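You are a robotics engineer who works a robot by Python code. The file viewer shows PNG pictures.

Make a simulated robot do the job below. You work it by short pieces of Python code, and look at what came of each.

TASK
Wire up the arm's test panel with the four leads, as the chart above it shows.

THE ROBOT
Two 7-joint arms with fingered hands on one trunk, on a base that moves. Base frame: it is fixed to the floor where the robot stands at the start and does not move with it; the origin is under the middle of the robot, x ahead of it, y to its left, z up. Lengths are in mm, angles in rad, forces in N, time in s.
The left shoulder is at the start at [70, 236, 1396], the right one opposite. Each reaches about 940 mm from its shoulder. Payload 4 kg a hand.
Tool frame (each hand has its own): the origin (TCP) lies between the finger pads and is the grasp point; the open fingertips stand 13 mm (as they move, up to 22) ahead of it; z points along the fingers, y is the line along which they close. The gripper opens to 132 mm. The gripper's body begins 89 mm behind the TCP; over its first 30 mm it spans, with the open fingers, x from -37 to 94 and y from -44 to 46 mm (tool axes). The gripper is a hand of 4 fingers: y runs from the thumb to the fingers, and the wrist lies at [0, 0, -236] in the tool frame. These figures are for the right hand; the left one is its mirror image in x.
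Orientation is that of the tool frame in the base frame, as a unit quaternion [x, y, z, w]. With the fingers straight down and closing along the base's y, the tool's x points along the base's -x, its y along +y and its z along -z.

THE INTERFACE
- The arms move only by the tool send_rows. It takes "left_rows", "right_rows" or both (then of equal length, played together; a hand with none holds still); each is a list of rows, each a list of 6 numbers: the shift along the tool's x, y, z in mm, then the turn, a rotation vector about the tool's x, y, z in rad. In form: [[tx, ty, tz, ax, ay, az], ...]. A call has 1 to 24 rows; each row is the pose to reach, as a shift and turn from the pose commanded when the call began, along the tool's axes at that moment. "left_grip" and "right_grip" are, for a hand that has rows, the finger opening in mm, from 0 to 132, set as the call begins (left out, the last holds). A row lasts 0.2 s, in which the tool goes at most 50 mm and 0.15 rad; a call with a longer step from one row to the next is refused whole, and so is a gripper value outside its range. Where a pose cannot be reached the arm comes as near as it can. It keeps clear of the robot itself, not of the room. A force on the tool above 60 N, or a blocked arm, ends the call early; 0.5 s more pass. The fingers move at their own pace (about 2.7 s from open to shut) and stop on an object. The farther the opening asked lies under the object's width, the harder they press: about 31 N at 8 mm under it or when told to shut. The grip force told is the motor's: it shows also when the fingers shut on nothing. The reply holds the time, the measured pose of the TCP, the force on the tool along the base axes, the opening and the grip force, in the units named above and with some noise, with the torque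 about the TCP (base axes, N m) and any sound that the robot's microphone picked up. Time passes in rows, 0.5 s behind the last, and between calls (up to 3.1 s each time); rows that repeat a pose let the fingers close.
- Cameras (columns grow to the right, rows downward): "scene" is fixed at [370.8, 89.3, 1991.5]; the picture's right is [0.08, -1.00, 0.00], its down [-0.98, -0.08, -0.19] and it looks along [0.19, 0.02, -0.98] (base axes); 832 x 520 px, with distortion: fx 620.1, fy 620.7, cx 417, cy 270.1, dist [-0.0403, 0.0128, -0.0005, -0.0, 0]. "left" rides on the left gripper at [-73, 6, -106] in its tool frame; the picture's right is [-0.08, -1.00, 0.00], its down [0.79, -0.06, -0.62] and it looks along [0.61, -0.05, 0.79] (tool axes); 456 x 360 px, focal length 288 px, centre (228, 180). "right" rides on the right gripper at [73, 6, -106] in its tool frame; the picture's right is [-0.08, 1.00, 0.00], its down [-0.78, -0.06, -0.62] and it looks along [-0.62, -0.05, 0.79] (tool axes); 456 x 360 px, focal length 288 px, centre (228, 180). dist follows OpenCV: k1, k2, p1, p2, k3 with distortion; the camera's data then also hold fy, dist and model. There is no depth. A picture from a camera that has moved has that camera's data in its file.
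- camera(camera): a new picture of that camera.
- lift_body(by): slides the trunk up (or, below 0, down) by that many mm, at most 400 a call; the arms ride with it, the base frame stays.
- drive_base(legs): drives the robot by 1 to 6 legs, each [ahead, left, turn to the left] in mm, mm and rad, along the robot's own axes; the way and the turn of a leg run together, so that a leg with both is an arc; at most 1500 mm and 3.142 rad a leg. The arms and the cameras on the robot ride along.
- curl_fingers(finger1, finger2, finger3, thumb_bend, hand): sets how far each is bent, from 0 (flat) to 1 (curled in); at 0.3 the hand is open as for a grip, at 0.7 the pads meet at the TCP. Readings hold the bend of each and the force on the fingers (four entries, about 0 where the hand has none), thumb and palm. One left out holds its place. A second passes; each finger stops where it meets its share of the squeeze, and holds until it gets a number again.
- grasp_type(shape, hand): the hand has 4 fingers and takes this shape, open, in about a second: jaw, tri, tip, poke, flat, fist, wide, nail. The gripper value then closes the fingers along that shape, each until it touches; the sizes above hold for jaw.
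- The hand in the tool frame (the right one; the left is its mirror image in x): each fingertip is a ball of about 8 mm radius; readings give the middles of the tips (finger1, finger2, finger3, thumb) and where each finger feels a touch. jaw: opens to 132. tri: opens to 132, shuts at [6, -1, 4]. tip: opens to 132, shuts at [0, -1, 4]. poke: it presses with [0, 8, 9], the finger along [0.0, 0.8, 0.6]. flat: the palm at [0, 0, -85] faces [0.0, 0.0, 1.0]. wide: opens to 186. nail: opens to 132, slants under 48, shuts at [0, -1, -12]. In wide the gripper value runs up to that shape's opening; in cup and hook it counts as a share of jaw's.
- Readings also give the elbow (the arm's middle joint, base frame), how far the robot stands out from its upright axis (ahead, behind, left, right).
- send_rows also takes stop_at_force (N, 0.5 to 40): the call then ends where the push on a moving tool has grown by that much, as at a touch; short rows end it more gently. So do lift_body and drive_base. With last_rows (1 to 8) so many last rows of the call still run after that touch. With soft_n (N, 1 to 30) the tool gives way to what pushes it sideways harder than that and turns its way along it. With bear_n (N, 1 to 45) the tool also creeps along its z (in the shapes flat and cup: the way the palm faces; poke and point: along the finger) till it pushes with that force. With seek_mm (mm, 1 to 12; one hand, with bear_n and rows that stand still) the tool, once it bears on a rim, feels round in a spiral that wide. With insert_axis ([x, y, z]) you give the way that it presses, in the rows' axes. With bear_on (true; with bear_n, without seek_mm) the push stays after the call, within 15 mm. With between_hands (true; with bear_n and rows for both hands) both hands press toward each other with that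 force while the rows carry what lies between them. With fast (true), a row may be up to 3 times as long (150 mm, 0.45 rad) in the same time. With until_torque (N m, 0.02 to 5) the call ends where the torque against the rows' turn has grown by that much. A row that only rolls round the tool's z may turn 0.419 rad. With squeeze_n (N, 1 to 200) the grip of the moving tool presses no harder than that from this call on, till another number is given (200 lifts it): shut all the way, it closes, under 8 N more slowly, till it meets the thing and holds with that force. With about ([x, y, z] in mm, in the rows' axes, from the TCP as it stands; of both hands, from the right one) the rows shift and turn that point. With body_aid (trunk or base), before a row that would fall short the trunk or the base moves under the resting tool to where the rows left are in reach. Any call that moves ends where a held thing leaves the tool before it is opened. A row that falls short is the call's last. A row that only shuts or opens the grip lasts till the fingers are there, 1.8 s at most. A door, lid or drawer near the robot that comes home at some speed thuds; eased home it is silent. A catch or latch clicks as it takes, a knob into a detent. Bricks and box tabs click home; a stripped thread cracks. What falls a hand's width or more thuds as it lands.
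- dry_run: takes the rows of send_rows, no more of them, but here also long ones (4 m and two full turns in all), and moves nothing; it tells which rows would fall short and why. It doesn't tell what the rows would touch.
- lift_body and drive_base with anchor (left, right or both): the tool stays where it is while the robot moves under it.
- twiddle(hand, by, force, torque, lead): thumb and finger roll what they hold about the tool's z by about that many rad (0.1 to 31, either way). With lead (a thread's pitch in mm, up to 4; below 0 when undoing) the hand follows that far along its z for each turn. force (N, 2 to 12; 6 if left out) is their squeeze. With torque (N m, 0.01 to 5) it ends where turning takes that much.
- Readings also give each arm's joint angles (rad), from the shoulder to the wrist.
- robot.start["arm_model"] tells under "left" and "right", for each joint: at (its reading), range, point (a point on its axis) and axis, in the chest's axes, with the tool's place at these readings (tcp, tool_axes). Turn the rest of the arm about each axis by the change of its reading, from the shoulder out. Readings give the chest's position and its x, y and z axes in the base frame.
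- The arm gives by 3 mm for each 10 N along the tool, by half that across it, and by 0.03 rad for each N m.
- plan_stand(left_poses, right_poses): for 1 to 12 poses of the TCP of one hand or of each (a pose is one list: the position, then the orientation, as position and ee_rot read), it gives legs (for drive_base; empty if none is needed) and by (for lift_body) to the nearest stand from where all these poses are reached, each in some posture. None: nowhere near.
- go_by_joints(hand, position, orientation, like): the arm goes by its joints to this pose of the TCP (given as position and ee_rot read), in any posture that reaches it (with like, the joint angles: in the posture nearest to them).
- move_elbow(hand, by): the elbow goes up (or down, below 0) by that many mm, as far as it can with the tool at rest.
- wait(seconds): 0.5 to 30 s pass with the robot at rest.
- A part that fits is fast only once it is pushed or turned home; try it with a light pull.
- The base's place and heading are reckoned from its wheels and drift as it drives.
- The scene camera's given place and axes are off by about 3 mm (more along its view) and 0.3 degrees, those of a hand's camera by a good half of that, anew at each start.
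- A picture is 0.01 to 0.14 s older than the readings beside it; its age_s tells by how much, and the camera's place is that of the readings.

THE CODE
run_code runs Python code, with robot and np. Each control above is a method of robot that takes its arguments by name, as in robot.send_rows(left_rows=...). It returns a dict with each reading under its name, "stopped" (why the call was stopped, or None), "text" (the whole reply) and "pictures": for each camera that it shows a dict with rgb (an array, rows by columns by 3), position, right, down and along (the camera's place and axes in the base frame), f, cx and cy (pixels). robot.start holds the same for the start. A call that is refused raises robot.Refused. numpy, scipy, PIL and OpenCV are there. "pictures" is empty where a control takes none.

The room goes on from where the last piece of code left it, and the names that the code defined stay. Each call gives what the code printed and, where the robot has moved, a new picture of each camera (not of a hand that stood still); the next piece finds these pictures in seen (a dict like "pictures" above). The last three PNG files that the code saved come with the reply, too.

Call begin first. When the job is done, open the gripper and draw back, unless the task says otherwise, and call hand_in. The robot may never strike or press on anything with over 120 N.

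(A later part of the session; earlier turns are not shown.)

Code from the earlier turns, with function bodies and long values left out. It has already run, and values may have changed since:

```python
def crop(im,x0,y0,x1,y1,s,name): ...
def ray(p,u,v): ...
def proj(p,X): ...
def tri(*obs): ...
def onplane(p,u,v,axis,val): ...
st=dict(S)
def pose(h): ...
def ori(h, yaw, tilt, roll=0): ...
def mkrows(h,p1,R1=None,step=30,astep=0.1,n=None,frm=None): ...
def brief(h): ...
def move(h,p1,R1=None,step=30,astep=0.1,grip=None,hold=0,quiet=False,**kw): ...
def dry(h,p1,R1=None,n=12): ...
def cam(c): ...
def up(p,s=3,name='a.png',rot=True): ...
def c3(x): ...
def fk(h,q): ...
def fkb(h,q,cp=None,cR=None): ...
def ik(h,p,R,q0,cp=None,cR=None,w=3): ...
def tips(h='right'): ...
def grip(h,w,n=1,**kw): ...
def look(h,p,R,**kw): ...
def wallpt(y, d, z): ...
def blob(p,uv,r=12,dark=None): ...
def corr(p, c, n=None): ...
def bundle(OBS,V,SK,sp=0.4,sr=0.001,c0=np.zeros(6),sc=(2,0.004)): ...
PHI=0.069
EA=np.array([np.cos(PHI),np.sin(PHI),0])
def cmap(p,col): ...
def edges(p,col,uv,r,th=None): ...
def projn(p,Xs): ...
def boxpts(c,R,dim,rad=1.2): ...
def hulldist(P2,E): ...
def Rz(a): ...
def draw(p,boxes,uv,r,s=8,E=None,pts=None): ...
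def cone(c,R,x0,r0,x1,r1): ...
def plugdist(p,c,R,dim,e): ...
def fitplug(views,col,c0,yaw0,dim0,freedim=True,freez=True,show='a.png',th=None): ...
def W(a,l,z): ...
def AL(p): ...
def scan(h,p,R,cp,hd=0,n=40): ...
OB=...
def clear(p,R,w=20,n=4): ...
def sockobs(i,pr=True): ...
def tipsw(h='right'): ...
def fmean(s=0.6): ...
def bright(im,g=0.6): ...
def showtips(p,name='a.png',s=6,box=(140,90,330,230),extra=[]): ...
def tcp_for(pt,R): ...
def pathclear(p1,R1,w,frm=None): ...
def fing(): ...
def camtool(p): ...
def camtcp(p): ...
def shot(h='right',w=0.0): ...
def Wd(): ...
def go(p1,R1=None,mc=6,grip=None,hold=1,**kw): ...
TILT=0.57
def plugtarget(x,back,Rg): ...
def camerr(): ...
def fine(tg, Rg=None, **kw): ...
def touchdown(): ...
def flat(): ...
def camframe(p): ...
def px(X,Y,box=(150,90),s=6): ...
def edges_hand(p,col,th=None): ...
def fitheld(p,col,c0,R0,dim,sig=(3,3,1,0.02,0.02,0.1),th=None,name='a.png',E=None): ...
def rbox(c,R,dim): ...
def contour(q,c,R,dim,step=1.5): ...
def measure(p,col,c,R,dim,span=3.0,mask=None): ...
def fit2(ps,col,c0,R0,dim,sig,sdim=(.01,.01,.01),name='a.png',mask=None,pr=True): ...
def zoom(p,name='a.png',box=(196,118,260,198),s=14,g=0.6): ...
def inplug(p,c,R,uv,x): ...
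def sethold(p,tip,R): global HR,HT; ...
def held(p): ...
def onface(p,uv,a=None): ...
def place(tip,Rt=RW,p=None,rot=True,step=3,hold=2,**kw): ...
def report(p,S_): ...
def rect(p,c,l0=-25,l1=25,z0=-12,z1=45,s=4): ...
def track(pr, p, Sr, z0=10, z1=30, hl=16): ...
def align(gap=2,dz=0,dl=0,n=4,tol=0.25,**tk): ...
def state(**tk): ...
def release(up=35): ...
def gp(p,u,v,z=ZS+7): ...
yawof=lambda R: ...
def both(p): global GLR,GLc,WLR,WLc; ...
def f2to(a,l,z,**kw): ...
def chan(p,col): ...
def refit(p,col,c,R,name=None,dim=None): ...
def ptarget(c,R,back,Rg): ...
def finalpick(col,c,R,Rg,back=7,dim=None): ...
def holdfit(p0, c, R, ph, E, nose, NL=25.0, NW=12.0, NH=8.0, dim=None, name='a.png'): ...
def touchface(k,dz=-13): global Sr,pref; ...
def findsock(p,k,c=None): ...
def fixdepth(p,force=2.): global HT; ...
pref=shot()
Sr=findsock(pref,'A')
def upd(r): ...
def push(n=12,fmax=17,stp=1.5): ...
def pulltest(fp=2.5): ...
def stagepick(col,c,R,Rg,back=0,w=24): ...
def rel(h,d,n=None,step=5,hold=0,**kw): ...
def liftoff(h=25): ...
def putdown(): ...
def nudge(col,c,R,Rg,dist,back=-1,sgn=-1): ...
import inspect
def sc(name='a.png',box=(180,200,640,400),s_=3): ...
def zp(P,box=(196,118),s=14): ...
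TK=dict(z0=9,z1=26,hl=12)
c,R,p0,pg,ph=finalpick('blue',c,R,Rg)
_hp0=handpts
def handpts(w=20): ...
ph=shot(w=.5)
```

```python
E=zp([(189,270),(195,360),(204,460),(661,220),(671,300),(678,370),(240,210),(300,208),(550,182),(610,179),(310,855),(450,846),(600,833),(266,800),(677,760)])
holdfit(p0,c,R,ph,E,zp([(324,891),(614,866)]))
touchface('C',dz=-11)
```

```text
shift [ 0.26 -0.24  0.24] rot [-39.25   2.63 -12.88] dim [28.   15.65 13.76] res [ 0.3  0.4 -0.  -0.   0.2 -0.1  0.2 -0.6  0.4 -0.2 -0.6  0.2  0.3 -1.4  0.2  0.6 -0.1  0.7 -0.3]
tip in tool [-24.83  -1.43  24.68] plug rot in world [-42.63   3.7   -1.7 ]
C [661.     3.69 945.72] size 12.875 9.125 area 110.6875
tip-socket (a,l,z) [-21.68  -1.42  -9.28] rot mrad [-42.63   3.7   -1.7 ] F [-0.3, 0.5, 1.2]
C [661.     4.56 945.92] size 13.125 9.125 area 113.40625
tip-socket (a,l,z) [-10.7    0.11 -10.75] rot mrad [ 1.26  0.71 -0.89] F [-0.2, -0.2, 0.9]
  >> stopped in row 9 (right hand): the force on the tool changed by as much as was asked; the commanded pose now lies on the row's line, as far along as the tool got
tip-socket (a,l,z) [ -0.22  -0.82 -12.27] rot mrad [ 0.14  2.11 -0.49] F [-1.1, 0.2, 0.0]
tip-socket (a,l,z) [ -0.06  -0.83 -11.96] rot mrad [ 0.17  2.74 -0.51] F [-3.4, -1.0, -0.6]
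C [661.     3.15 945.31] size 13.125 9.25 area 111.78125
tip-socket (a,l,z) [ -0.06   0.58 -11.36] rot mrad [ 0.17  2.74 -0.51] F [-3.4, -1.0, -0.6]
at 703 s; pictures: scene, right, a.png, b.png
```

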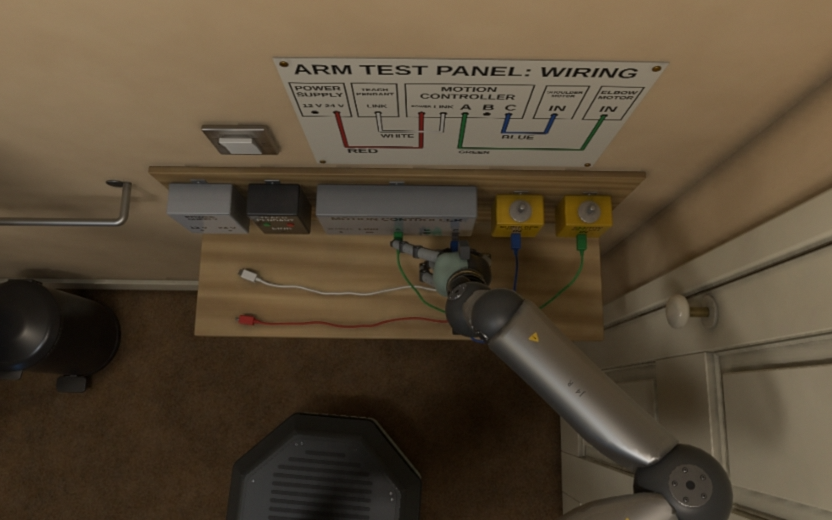

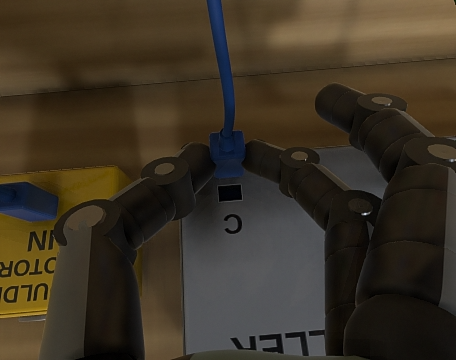

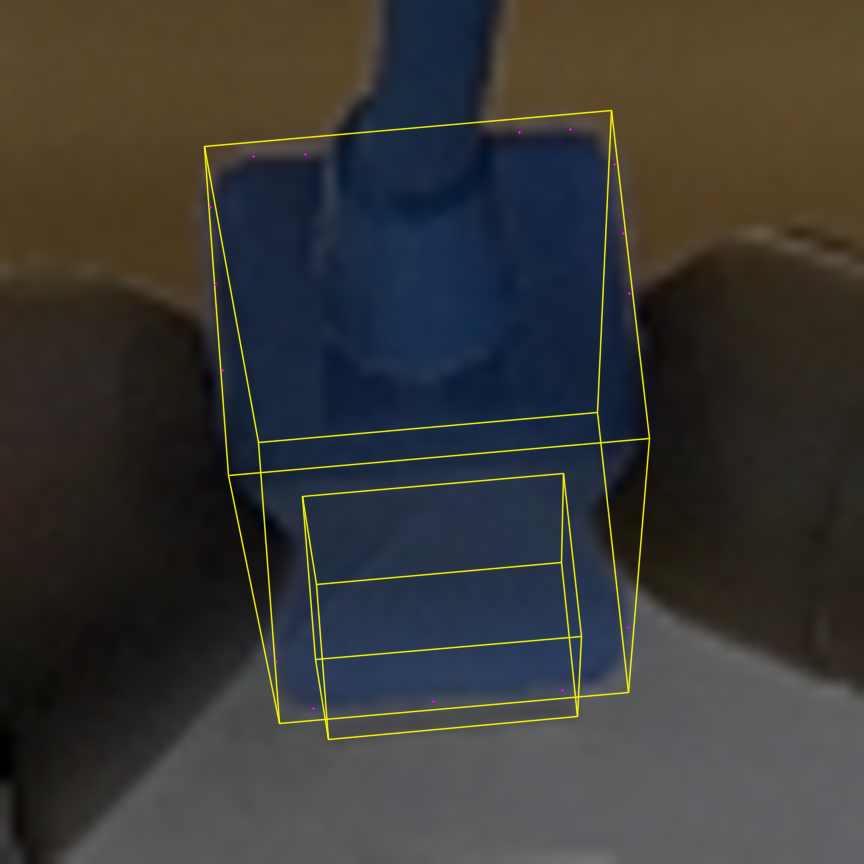

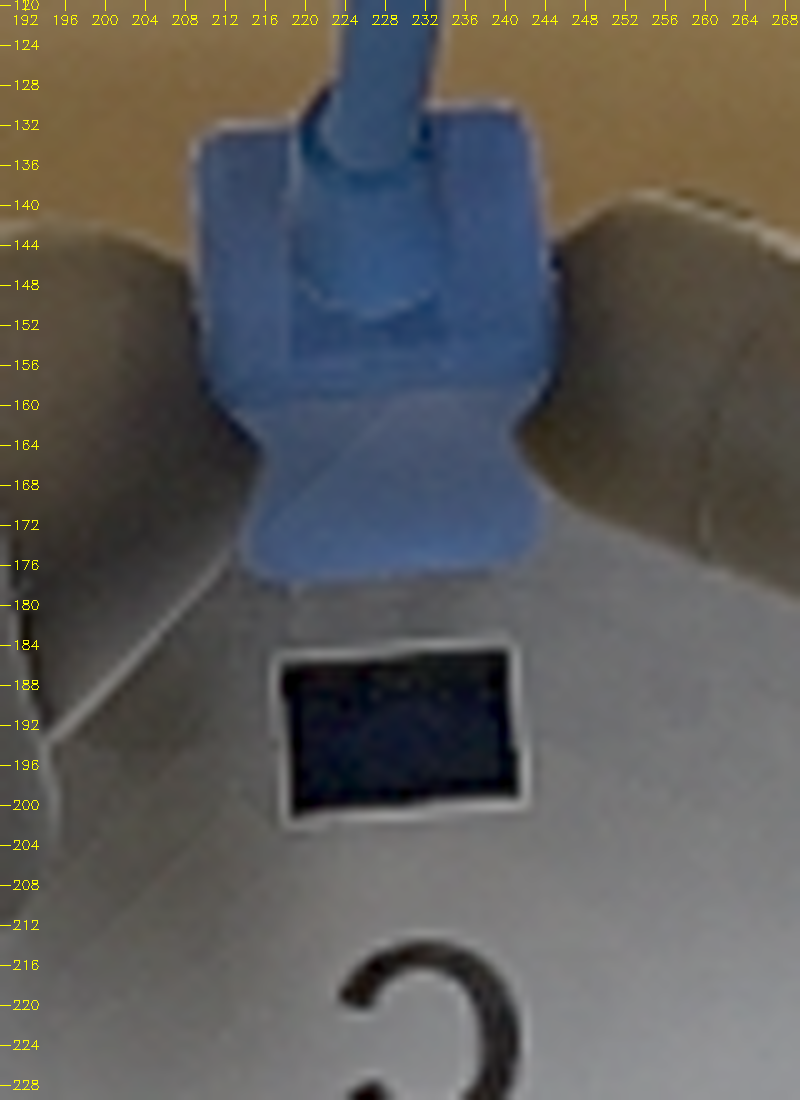

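```python
fixdepth(pref);rel('right',-4*EA,step=2)
rel('right',[0,0,Sr[2]-held(pref)[0][2]],step=3,hold=1)
p,S_=align(dz=-0.2,tol=0.4,**TK);zoom(p,'a.png',box=(190,120,270,230),s=8)
rel('right',6*EA,step=0.5,stop_at_force=4);p=state(**TK);zoom(p,'b.png',box=(190,120,270,230),s=8);fing()
```

```text
depth corr [ 0.06  0.   -0.02]
0.97 tip-socket (a,l,z) [-3.26  0.04 -0.28] rot mrad [ 0.25 -0.45 -1.31] F [-0.4, 0.2, 0.0]
0.97 tip-socket (a,l,z) [-1.87  0.32 -0.25] rot mrad [ 0.7   1.34 -0.26] F [-0.6, 0.6, -0.3]
0.96 tip-socket (a,l,z) [2.43 0.05 0.28] rot mrad [ 1.22  1.66 -0.43] F [-1.7, -0.7, -0.7]
w 50.5 gf 13.3 ff [0.0, 12.9, 0.1, 0.0, 13.0, 0.1] touch [None, [0.6, 7.9, 3.7], None, [-0.3, -8.2, 2.7]] tips [-0.2, 13.2, 4.7] [0.1, -15.4, 3.3] F [-1.7, -0.7, -0.7] p [629.04   3.54 953.2 ]
at 710 s; pictures: scene, right, a.png, b.png
```

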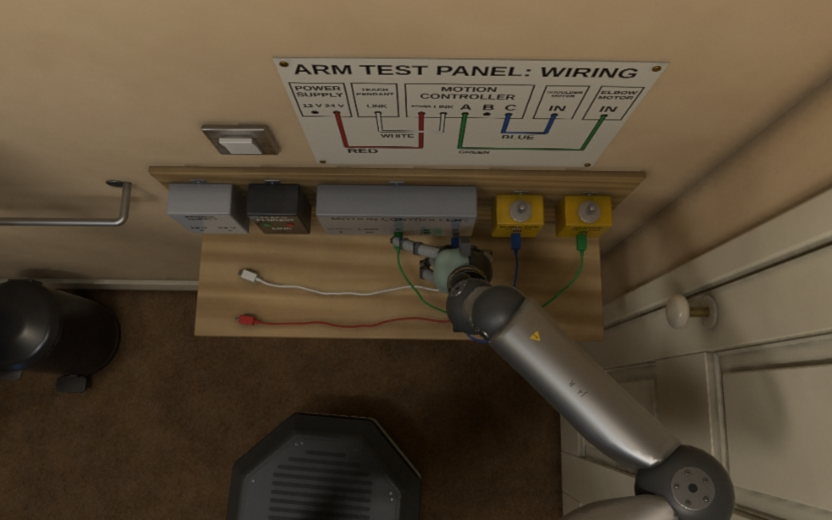

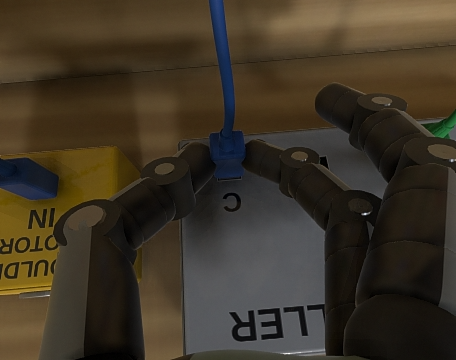

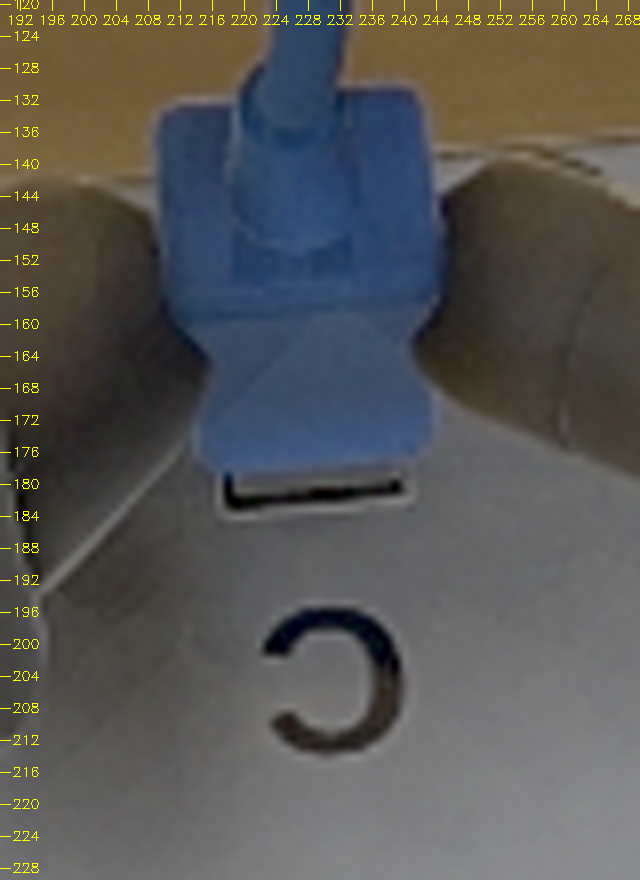

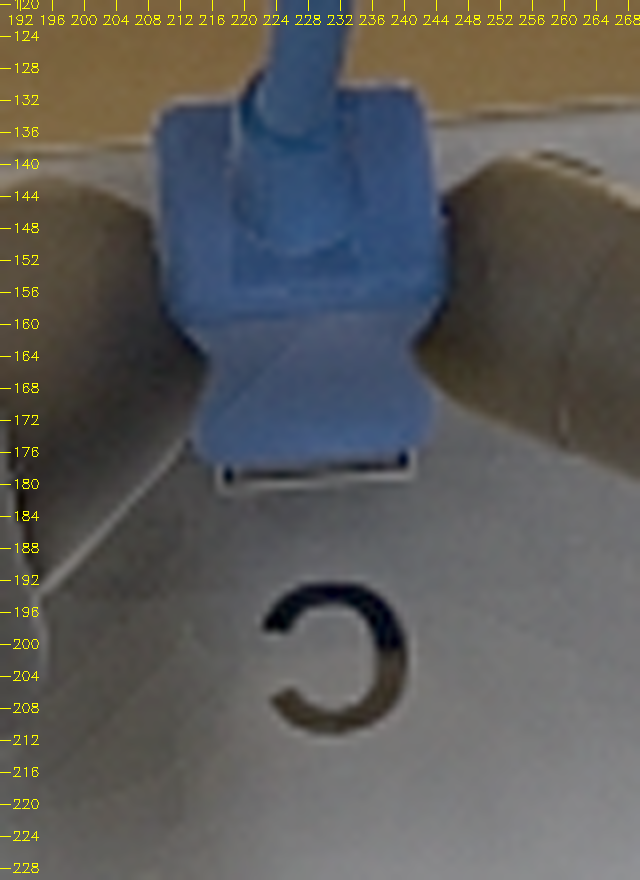

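```python
p=push()
```

```text
0.95 tip-socket (a,l,z) [2.72 0.1  0.22] rot mrad [0.53 1.63 0.71] F [-4.3, -1.2, 0.5]
0.93 tip-socket (a,l,z) [6.44 0.32 0.2 ] rot mrad [ 1.    2.09 -0.62] F [-4.6, -0.6, -0.1]
0.93 tip-socket (a,l,z) [6.35 0.07 0.12] rot mrad [ 1.64  0.4  -0.06] F [-4.4, -0.2, 0.2]
0.93 tip-socket (a,l,z) [7.34 0.23 0.19] rot mrad [ 2.04  3.89 -1.32] F [-5.4, -0.7, -0.6]
0.92 tip-socket (a,l,z) [ 9.22  0.14 -0.11] rot mrad [ 0.4   0.3  -0.27] F [-8.8, -0.1, 1.2]
0.92 tip-socket (a,l,z) [ 7.73 -0.41  0.59] rot mrad [1.19 1.17 3.43] F [-9.8, -0.3, 0.8]
0.91 tip-socket (a,l,z) [ 8.12 -0.21  0.62] rot mrad [1.1  1.72 3.01] F [-10.6, -0.5, 0.8]
  >> heard: snap
0.9 tip-socket (a,l,z) [11.96  0.13  0.5 ] rot mrad [ 0.57 -0.48  2.14] F [-7.3, -0.7, -0.3]
0.87 tip-socket (a,l,z) [13.28  0.3   0.28] rot mrad [0.49 2.27 2.11] F [-9.0, -1.3, 0.7]
0.87 tip-socket (a,l,z) [14.02  0.1  -0.16] rot mrad [-0.51  5.5   4.41] F [-14.4, -0.6, 0.1]
w 50.1 gf 14.1 ff [0.0, 14.6, 0.0, 0.1, 13.9, 0.0] touch [None, [0.2, 7.3, 3.8], None, [0.1, -7.9, 3.2]] tips [-0.2, 13.2, 4.7] [0.1, -15.4, 3.3] F [-14.4, -0.6, 0.1] p [640.4    4.06 951.6 ]
at 722 s; pictures: scene, right, a.png
```

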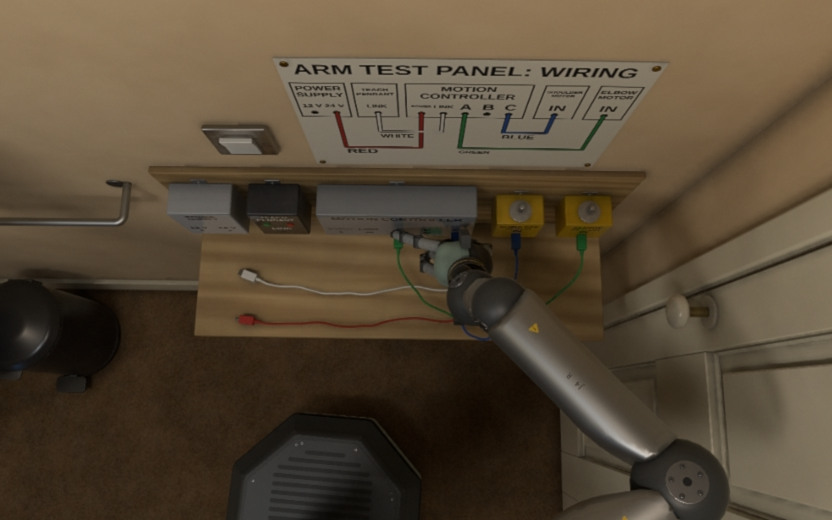

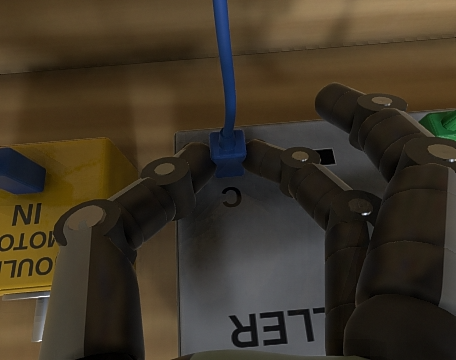

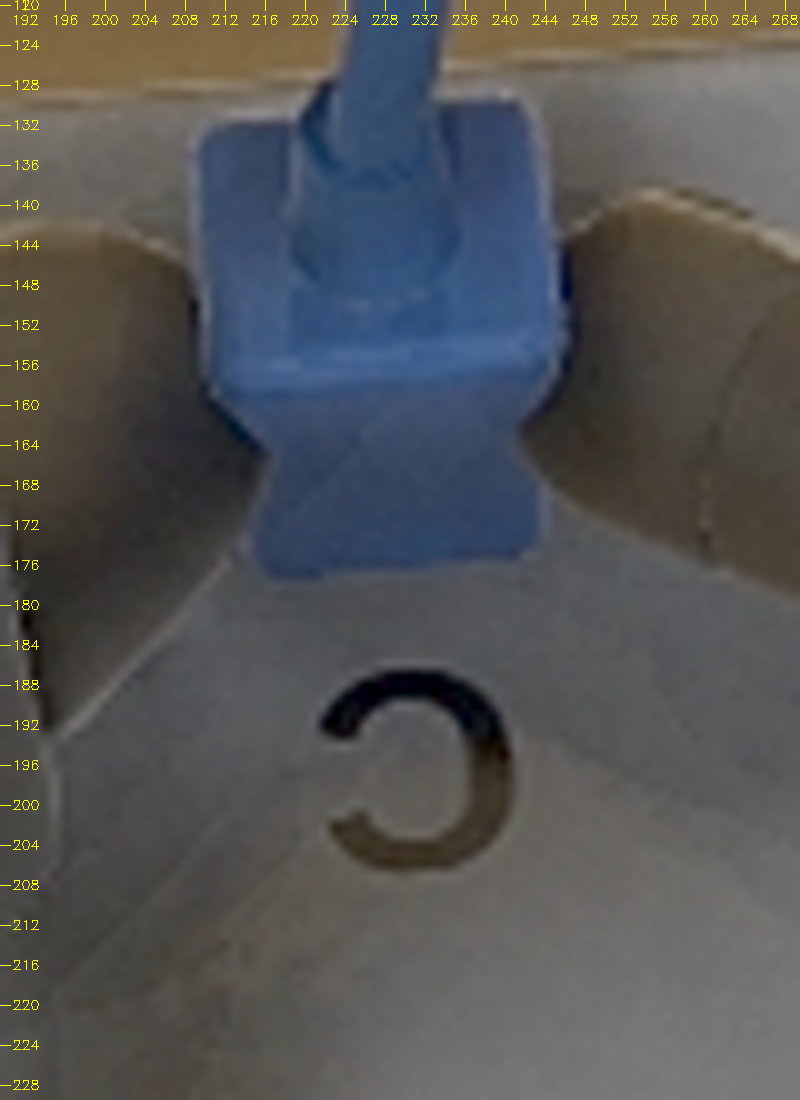

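```python
pulltest()
def release2(up=35):
    upd(robot.curl_fingers(finger2=0.6,thumb_bend=0.6,hand='right'));fmean(0.8);fing();print(st['right_fingertips'])
    assert Wd()>22
    R=pose('right')[1];rel('right',-R[:,2]*up,step=6,hold=1);print(st['right_wrist_force'])
release2()
OB['p_C']=([622,-6,938],[661,14,953])
p=shot(w=.5);up(p,2,'b.png',False);s=sc()
```

```text
0.87 tip-socket (a,l,z) [13.82  0.13 -0.17] rot mrad [-0.21  3.82  3.9 ] F [-10.3, 0.2, -0.1]
0.88 tip-socket (a,l,z) [13.68  0.23 -0.07] rot mrad [0.1  0.17 2.84] F [-7.6, -1.0, 0.2]
0.89 tip-socket (a,l,z) [12.79  0.03  0.27] rot mrad [ 1.26 -0.75  1.35] F [-3.1, 0.5, -1.7]
0.89 tip-socket (a,l,z) [13.13  0.11  0.24] rot mrad [ 0.87 -2.44 -1.31] F [-1.6, 0.3, -0.8]
0.91 tip-socket (a,l,z) [13.13 -0.26 -0.65] rot mrad [ 0.83 -6.65  2.35] F [4.4, 1.8, 0.1]
[-1.4  0.6 -0.8]
w 56.2 gf 0.1 ff [0.1, 0.1, 0.1, 0.0, 0.0, 0.0] touch None tips [-0.3, 24.6, 5.1] [0.0, -25.7, 2.8] F [-0.6, 0.3, -0.2] p [639.44   4.62 952.6 ]
[[23.0, 40.7, 5.6], [-0.3, 24.6, 5.1], [-23.0, 103.0, -13.9], [0.0, -25.7, 2.8]]
[0.0, 0.5, 0.5]
at 734 s; pictures: scene, right, b.png, a.png
```

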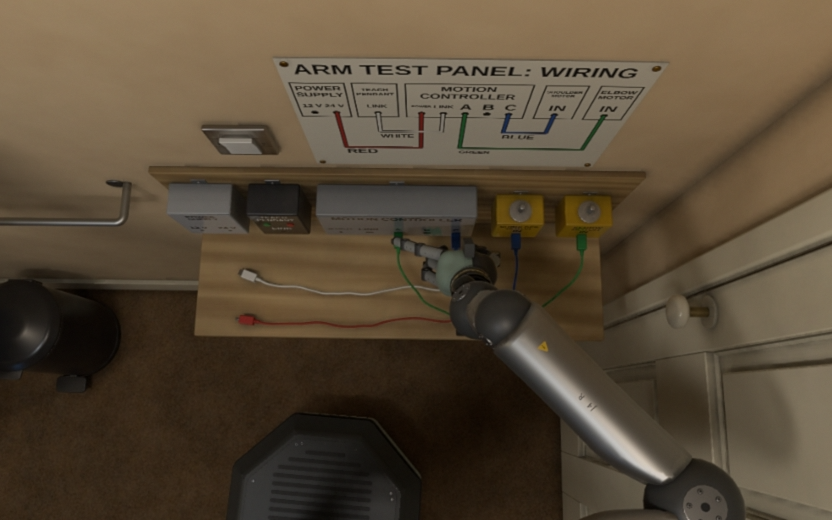

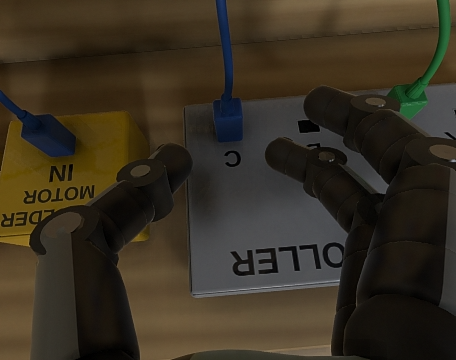

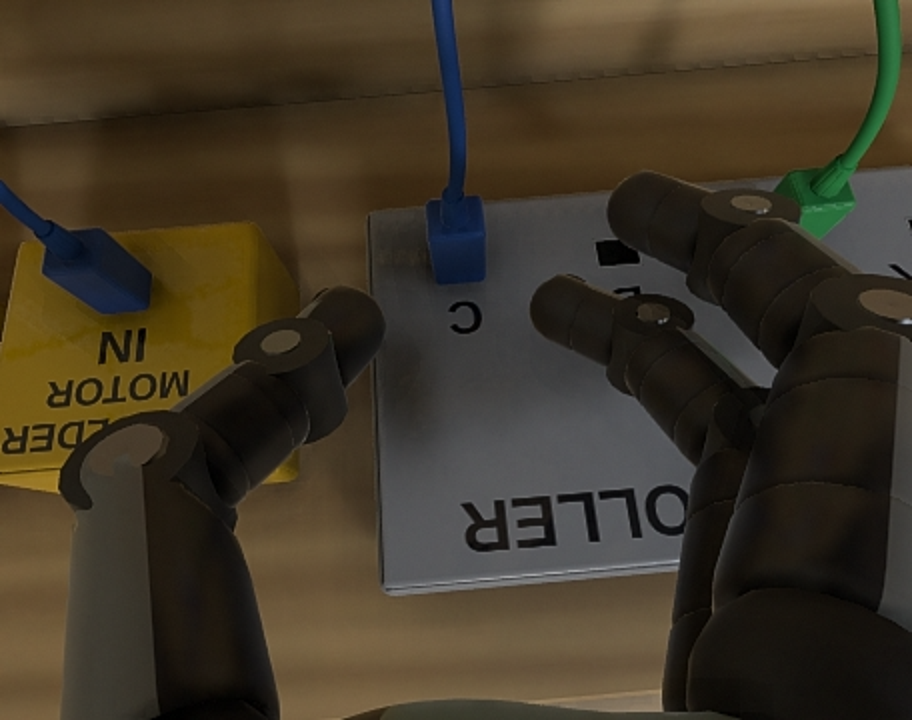

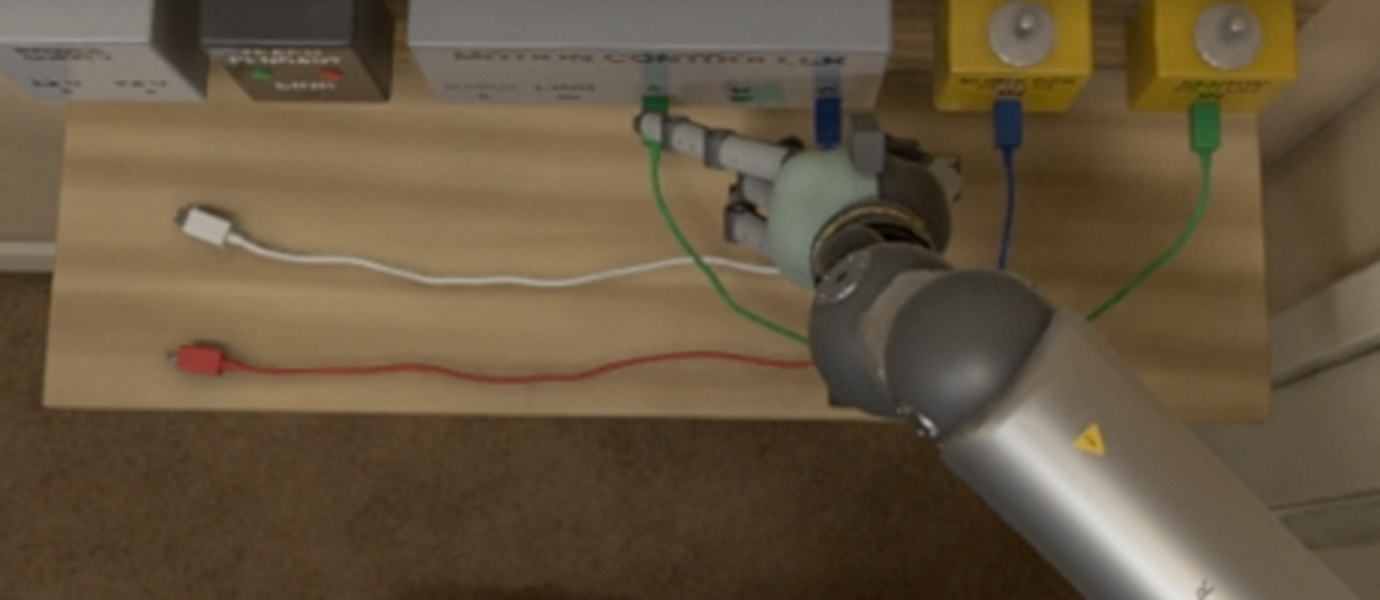

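```python
go(W(585,10,1030),ori('right',PHI+0.1,TILT),step=12)
upd(robot.grasp_type(shape='tip',hand='right'));grip('right',26,2);grip('right',26,4);print(st['right_fingertips'])
go(W(550,200,1030),ori('right',PHI+0.7,TILT),step=25)
go(W(570,400,980),ori('right',PHI+1.25,TILT),step=25,hold=2)
p=shot(w=.5);s=sc()
```

```text
at [ 586.16    9.71 1030.8 ] err [ 1.16 -0.29  0.8 ] aerr 0.005 F [ 0.  -0.1  0.5] gf 0.1 clr (21.4, 'f2', 'p_C') J [ 1.9  1.2 -1.9  2.2 -1.1 -0.3  0.8]
[[23.2, 102.1, -12.3], [0.0, 21.1, 4.8], [-23.0, 101.6, -11.4], [-0.6, -23.2, 3.7]]
at [ 549.64  200.68 1031.7 ] err [-0.36  0.68  1.7 ] aerr 0.006 F [ 0.1 -0.2 -0.7] gf 0.1 clr (61.6, 'th', 'ctrl') J [ 1.9  0.9 -1.9  2.3 -0.9 -0.2  0.6]
at [569.73 399.97 980.8 ] err [-0.27 -0.03  0.8 ] aerr 0.009 F [-0.2  0.5  0.2] gf 0.0 clr (31.1, 'thk2', 'pend') J [ 1.7  0.3 -1.9  1.8 -0.7 -0.1  0.2]
at 745 s; pictures: scene, right, a.png
```

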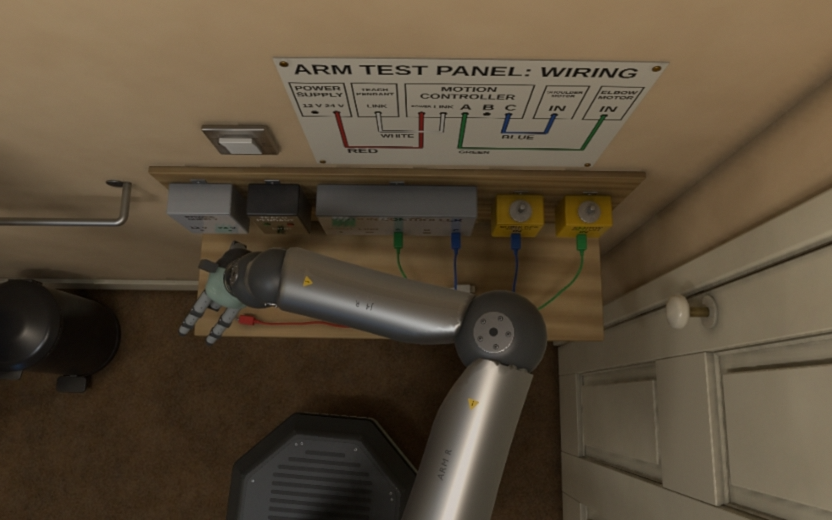

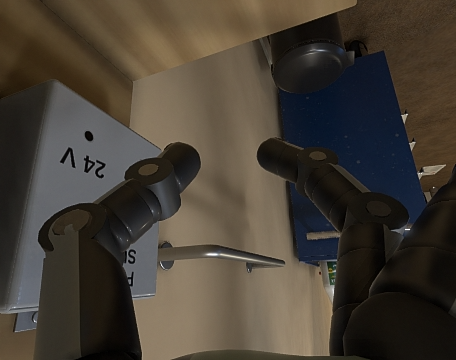

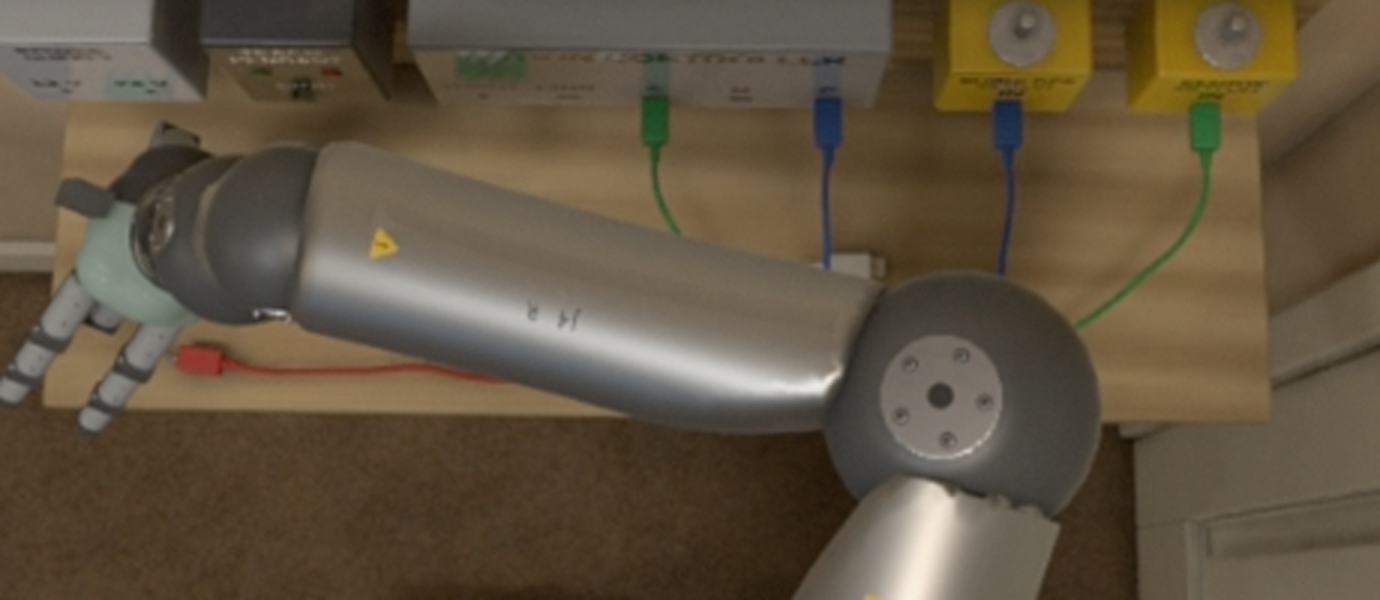

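```python
Rg=ori('right',PHI+1.15,TILT)
go(W(575,385,900),Rg,step=12)
go(W(592,385,870),Rg,step=10,hold=2)
p=shot(w=.5);up(p,3,'b.png',False)
```

```text
at [573.45 385.58 899.2 ] err [-1.55  0.58 -0.8 ] aerr 0.006 F [ 0.8  0.4 -0.6] gf 0.0 clr (27.6, 'thk2', 'pend') J [ 1.6  0.3 -2.   1.8 -0.6 -0.2  0.1]
at [593.71 384.38 870.2 ] err [ 1.71 -0.62  0.2 ] aerr 0.006 F [-0.1  0.5  0.9] gf 0.1 clr (15.9, 'thk2', 'pend') J [ 1.5  0.3 -2.   1.7 -0.6 -0.2  0.1]
at 749 s; pictures: scene, right, b.png
```

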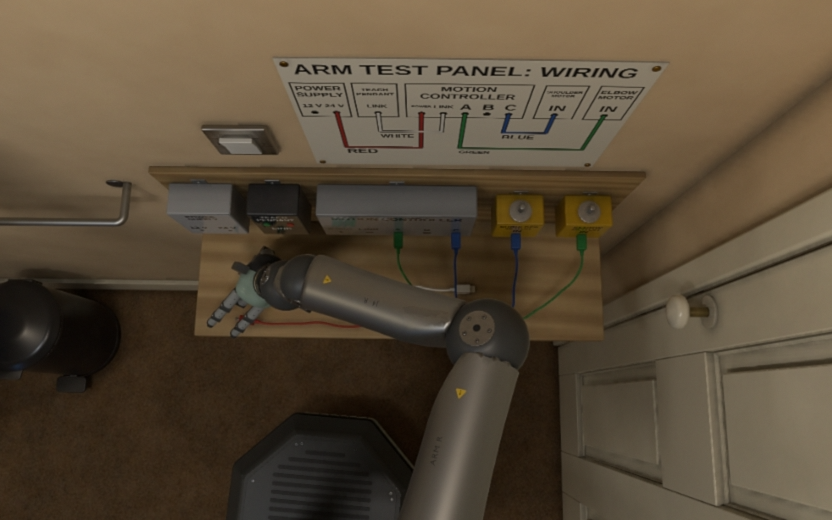

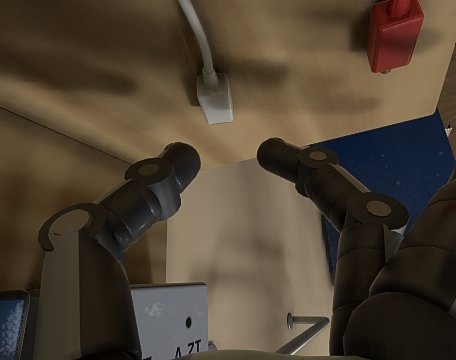

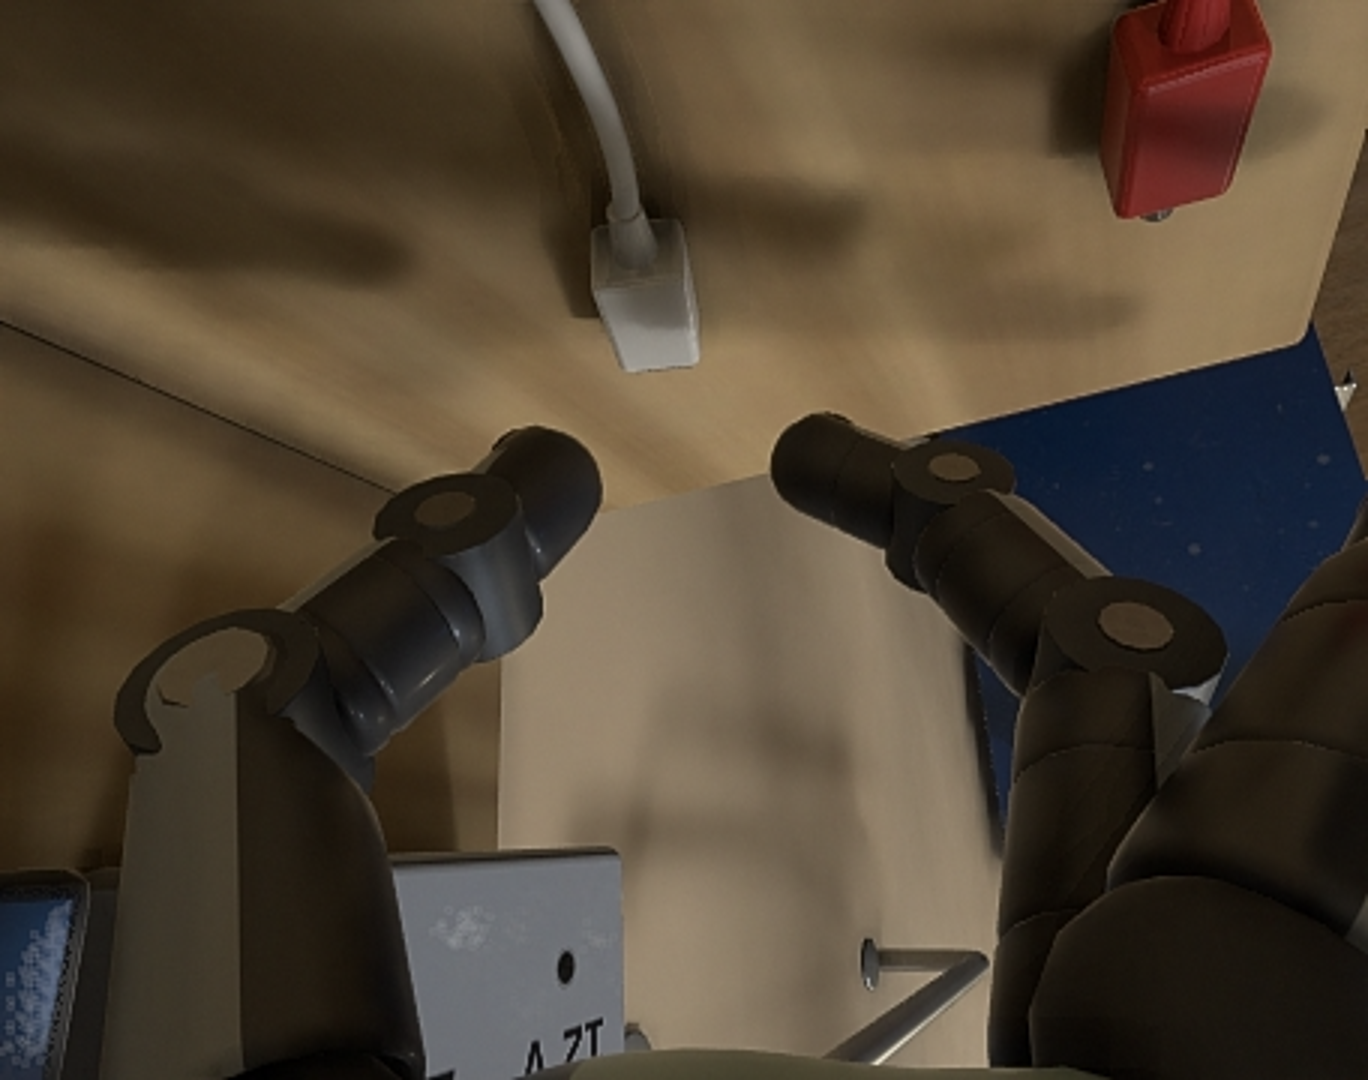

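```python
cW,RWl=refit(p,'white',gp(p,215,99),Rz(PHI+1.2),'a.png')
c,R=refit(p,'red',gp(p,394,36),Rz(PHI+1.55),'c.png')
Rg=ori('right',PHI+yawof(R)+0.05,TILT)
go(W(AL(c)[0],AL(c)[1]-5,875),Rg,step=10,hold=2)
p=shot(w=.5);c,R=refit(p,'red',c,R,'b.png')
```

```text
white [604.6  394.19 826.91] yaw 1.22
red [517.76 393.75 826.92] yaw 1.449
at [516.72 388.6  874.9 ] err [-1.04 -0.15 -0.1 ] aerr 0.01 F [ 0.1  0.3 -0.1] gf 0.0 clr (15.4, 'thk2', 'pend') J [ 1.6  0.4 -2.   1.8 -0.6 -0.  -0.2]
red [517.95 393.81 826.92] yaw 1.463
at 751 s; pictures: scene, right, a.png, c.png, b.png
```

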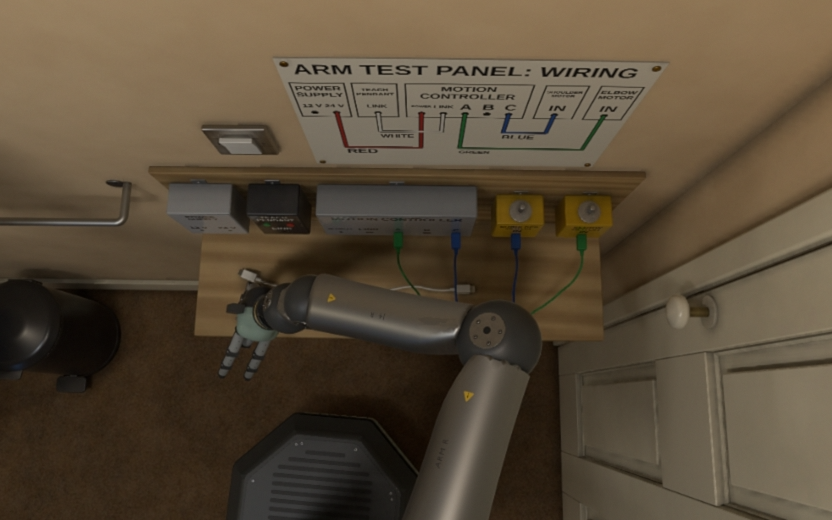

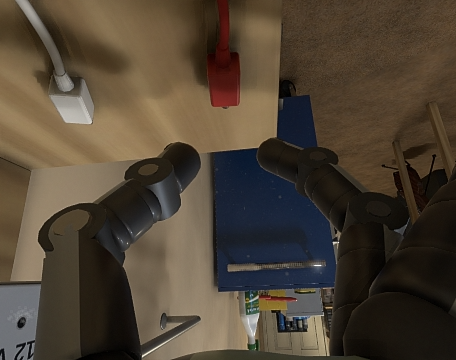

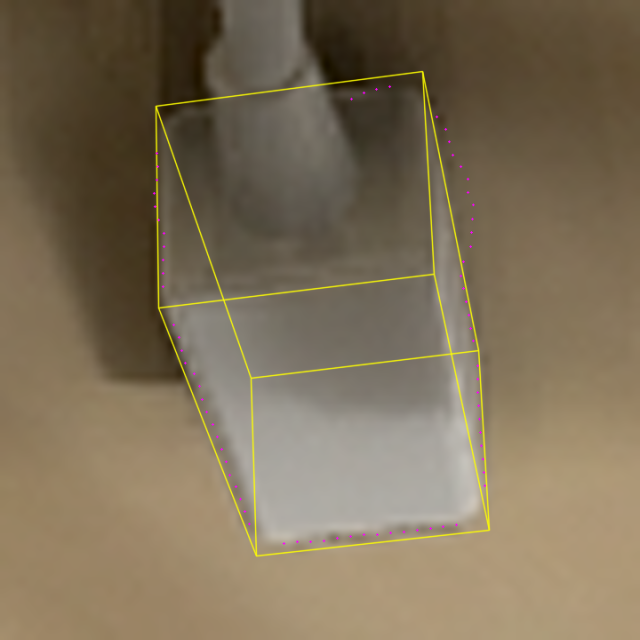

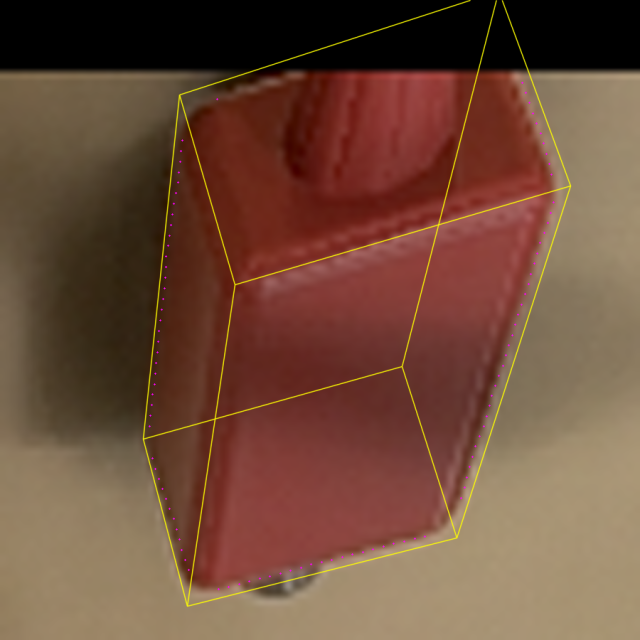

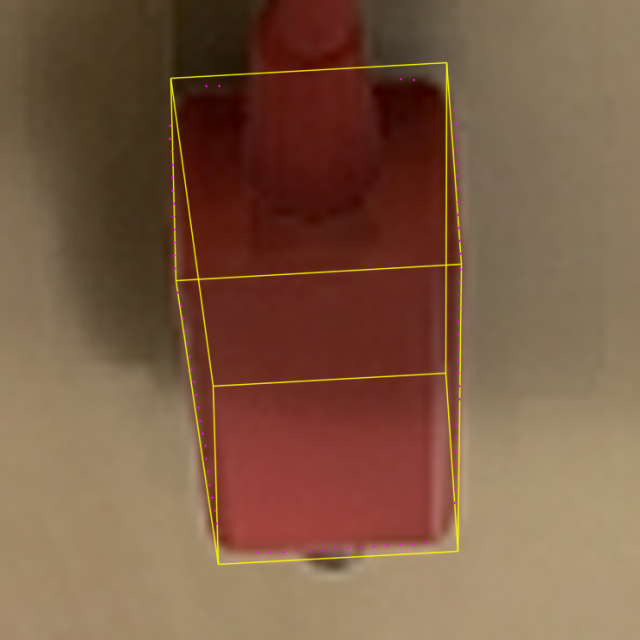

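```python
stagepick('red',c,R,Rg,back=4)
p=shot();zoom(p,'b.png',box=(170,90,300,200),s=5)
go(W(528,470,852),ori('right',PHI+1.45,TILT),step=8,stop_at_force=4)
go(W(540,560,852),ori('right',PHI+1.4,TILT),step=8,stop_at_force=4);fing();s=sc(box=(120,200,580,400))
```

```text
at [516.61 388.51 855.3 ] err [ 0.07  0.99 -0.3 ] aerr 0.004 F [0.9 0.3 0.4] gf 0.1 clr (34.8, 'thk', 'shelf') J [ 1.5  0.3 -2.   1.8 -0.5 -0.  -0.2]
red [518.02 390.52 826.83] yaw 1.473
  >> stopped in row 11 (right hand): the force on the tool changed by as much as was asked; the commanded pose now lies on the row's line, as far along as the tool got
w 23.6 gf 0.0 ff [0.1, 0.0, 0.1, 0.0, 3.2, 0.0] touch [None, None, None, [6.4, -24.2, 15.0]] tips [0.5, 20.4, 4.9] [-0.3, -21.7, 4.4] F [-0.4, 0.4, 3.5] p [516.35 381.71 835.7 ]
w 11.4 gf 28.7 ff [0.0, 24.5, 0.1, 0.0, 26.1, 0.1] touch [None, [-0.1, 8.1, 3.6], None, [0.5, -8.1, 4.6]] tips [-0.1, 12.7, 4.7] [0.0, -13.7, 3.0] F [0.2, 0.8, 1.5] p [516.73 381.48 834.3 ]
[21.8, 103.7, -13.0] [-22.9, 103.2, -12.8]
w 106.8 gf 13.4 ff [0.0, 13.0, 0.0, 0.0, 13.0, 0.0] touch [None, [-0.1, 8.6, 5.5], None, [0.0, -7.6, 3.7]] tips [-0.1, 12.7, 4.7] [-0.7, -15.4, 2.5] F [-0.8, 0.5, -0.3] p [516.59 382.39 843.8 ]
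at [529.19 470.33 852.6 ] err [1.19 0.33 0.6 ] aerr 0.006 F [ 0.7 -0.3  0.5] gf 13.3 clr (23.4, 'thk', 'shelf') J [ 1.5  0.1 -2.   1.6 -0.6 -0.1 -0.1]
at [538.95 559.37 853.  ] err [-1.05 -0.63  1.  ] aerr 0.004 F [-0.4  0.   0. ] gf 12.6 clr (31.6, 'thk', 'shelf') J [ 1.4 -0.1 -1.9  1.4 -0.6 -0.1 -0. ]
w 106.8 gf 12.6 ff [0.1, 13.0, 0.0, 0.0, 13.0, 0.0] touch [None, [0.2, 8.2, 5.1], None, [-0.5, -7.9, 3.9]] tips [-0.1, 12.7, 4.7] [-0.7, -15.4, 2.5] F [-0.4, 0.0, 0.0] p [538.95 559.37 853.  ]
at 772 s; pictures: scene, right, b.png, a.png
```

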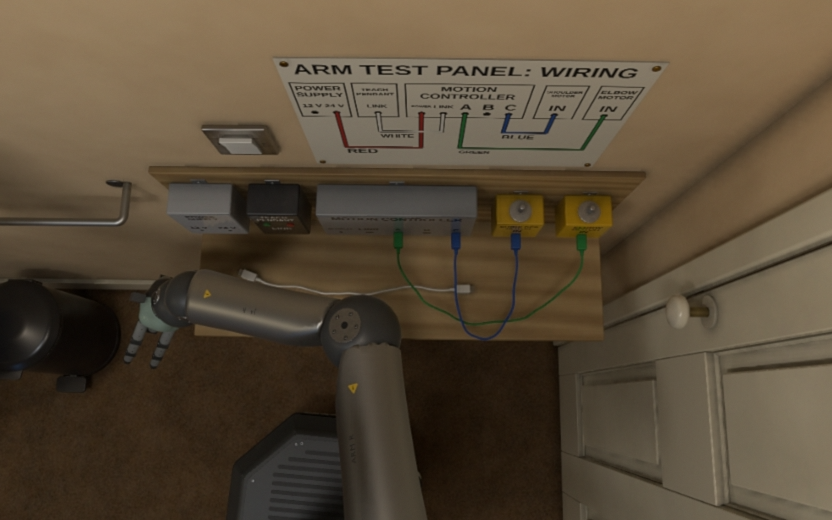

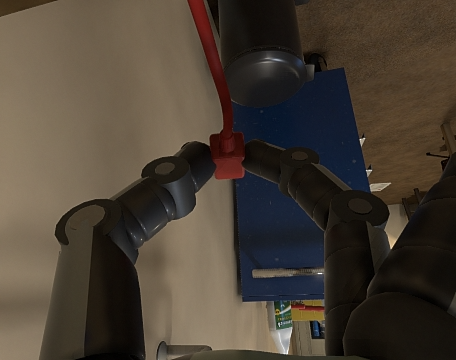

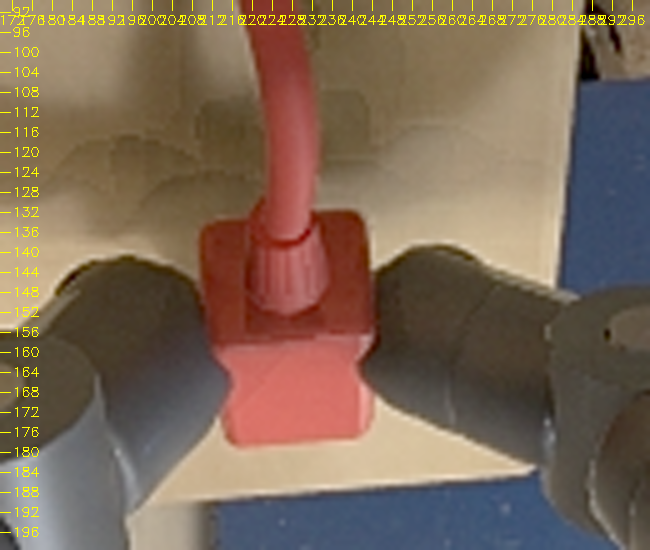

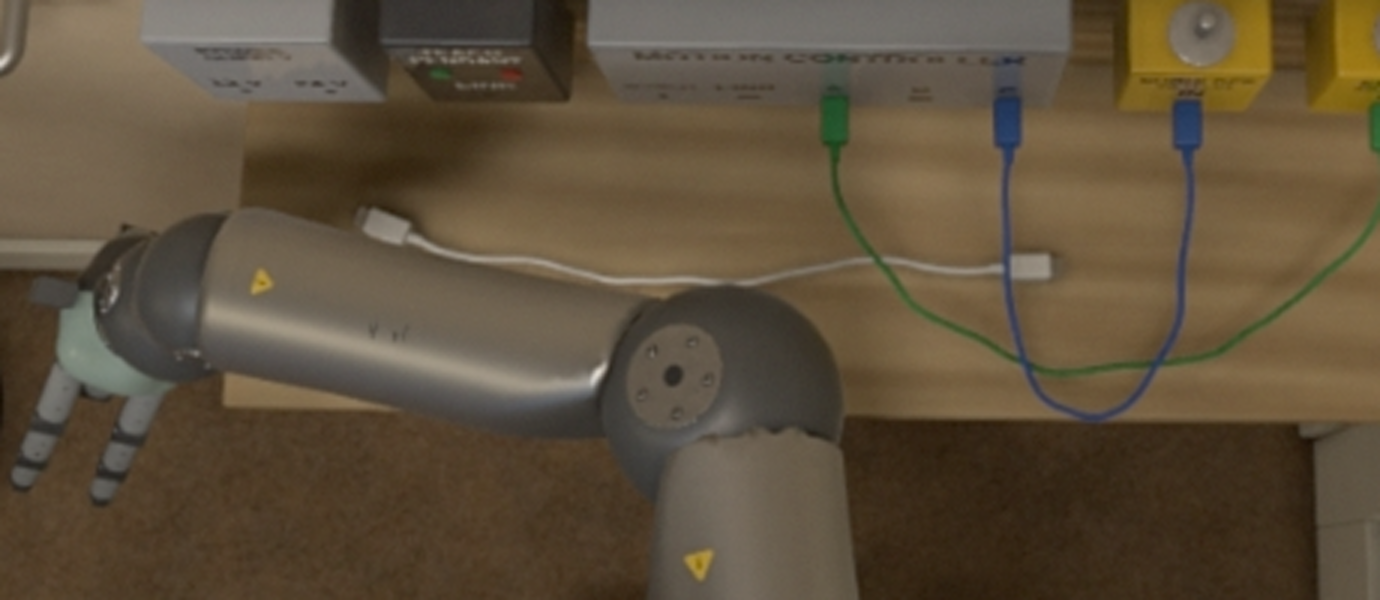

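```python
go(W(580,535,848),ori('right',PHI+0.9,TILT),step=8,stop_at_force=4)
go(W(605,495,848),ori('right',PHI+0.5,TILT),step=8,stop_at_force=4)
go(W(596,468,846),ori('right',PHI+0.35,TILT),step=6,stop_at_force=4,hold=2);fing();s=sc(box=(120,200,580,400))
```

```text
at [579.69 535.41 847.9 ] err [-0.31  0.41 -0.1 ] aerr 0.006 F [ 1.   0.1 -0.1] gf 13.2 clr (30.9, 'thk', 'shelf') J [ 1.3 -0.1 -1.9  1.4 -0.7 -0.4  0.4]
at [604.72 494.28 847.9 ] err [-0.28 -0.72 -0.1 ] aerr 0.007 F [ 0.1  0.5 -0.7] gf 12.8 clr (27.1, 'thk', 'shelf') J [ 1.3 -0.1 -1.8  1.4 -0.9 -0.7  0.7]
at [597.76 469.   844.2 ] err [ 1.76  1.   -1.8 ] aerr 0.009 F [-0.1 -0.3 -0.6] gf 12.8 clr (25.2, 'thk', 'shelf') J [ 1.3 -0.1 -1.8  1.4 -1.  -0.8  0.9]
w 106.8 gf 12.8 ff [0.1, 13.0, 0.1, 0.1, 12.9, 0.0] touch [None, [-0.3, 8.4, 4.3], None, [0.1, -7.7, 3.9]] tips [-0.1, 12.7, 4.7] [-0.7, -15.4, 2.5] F [-0.1, -0.3, -0.6] p [597.76 469.   844.2 ]
at 778 s; pictures: scene, right, a.png
```

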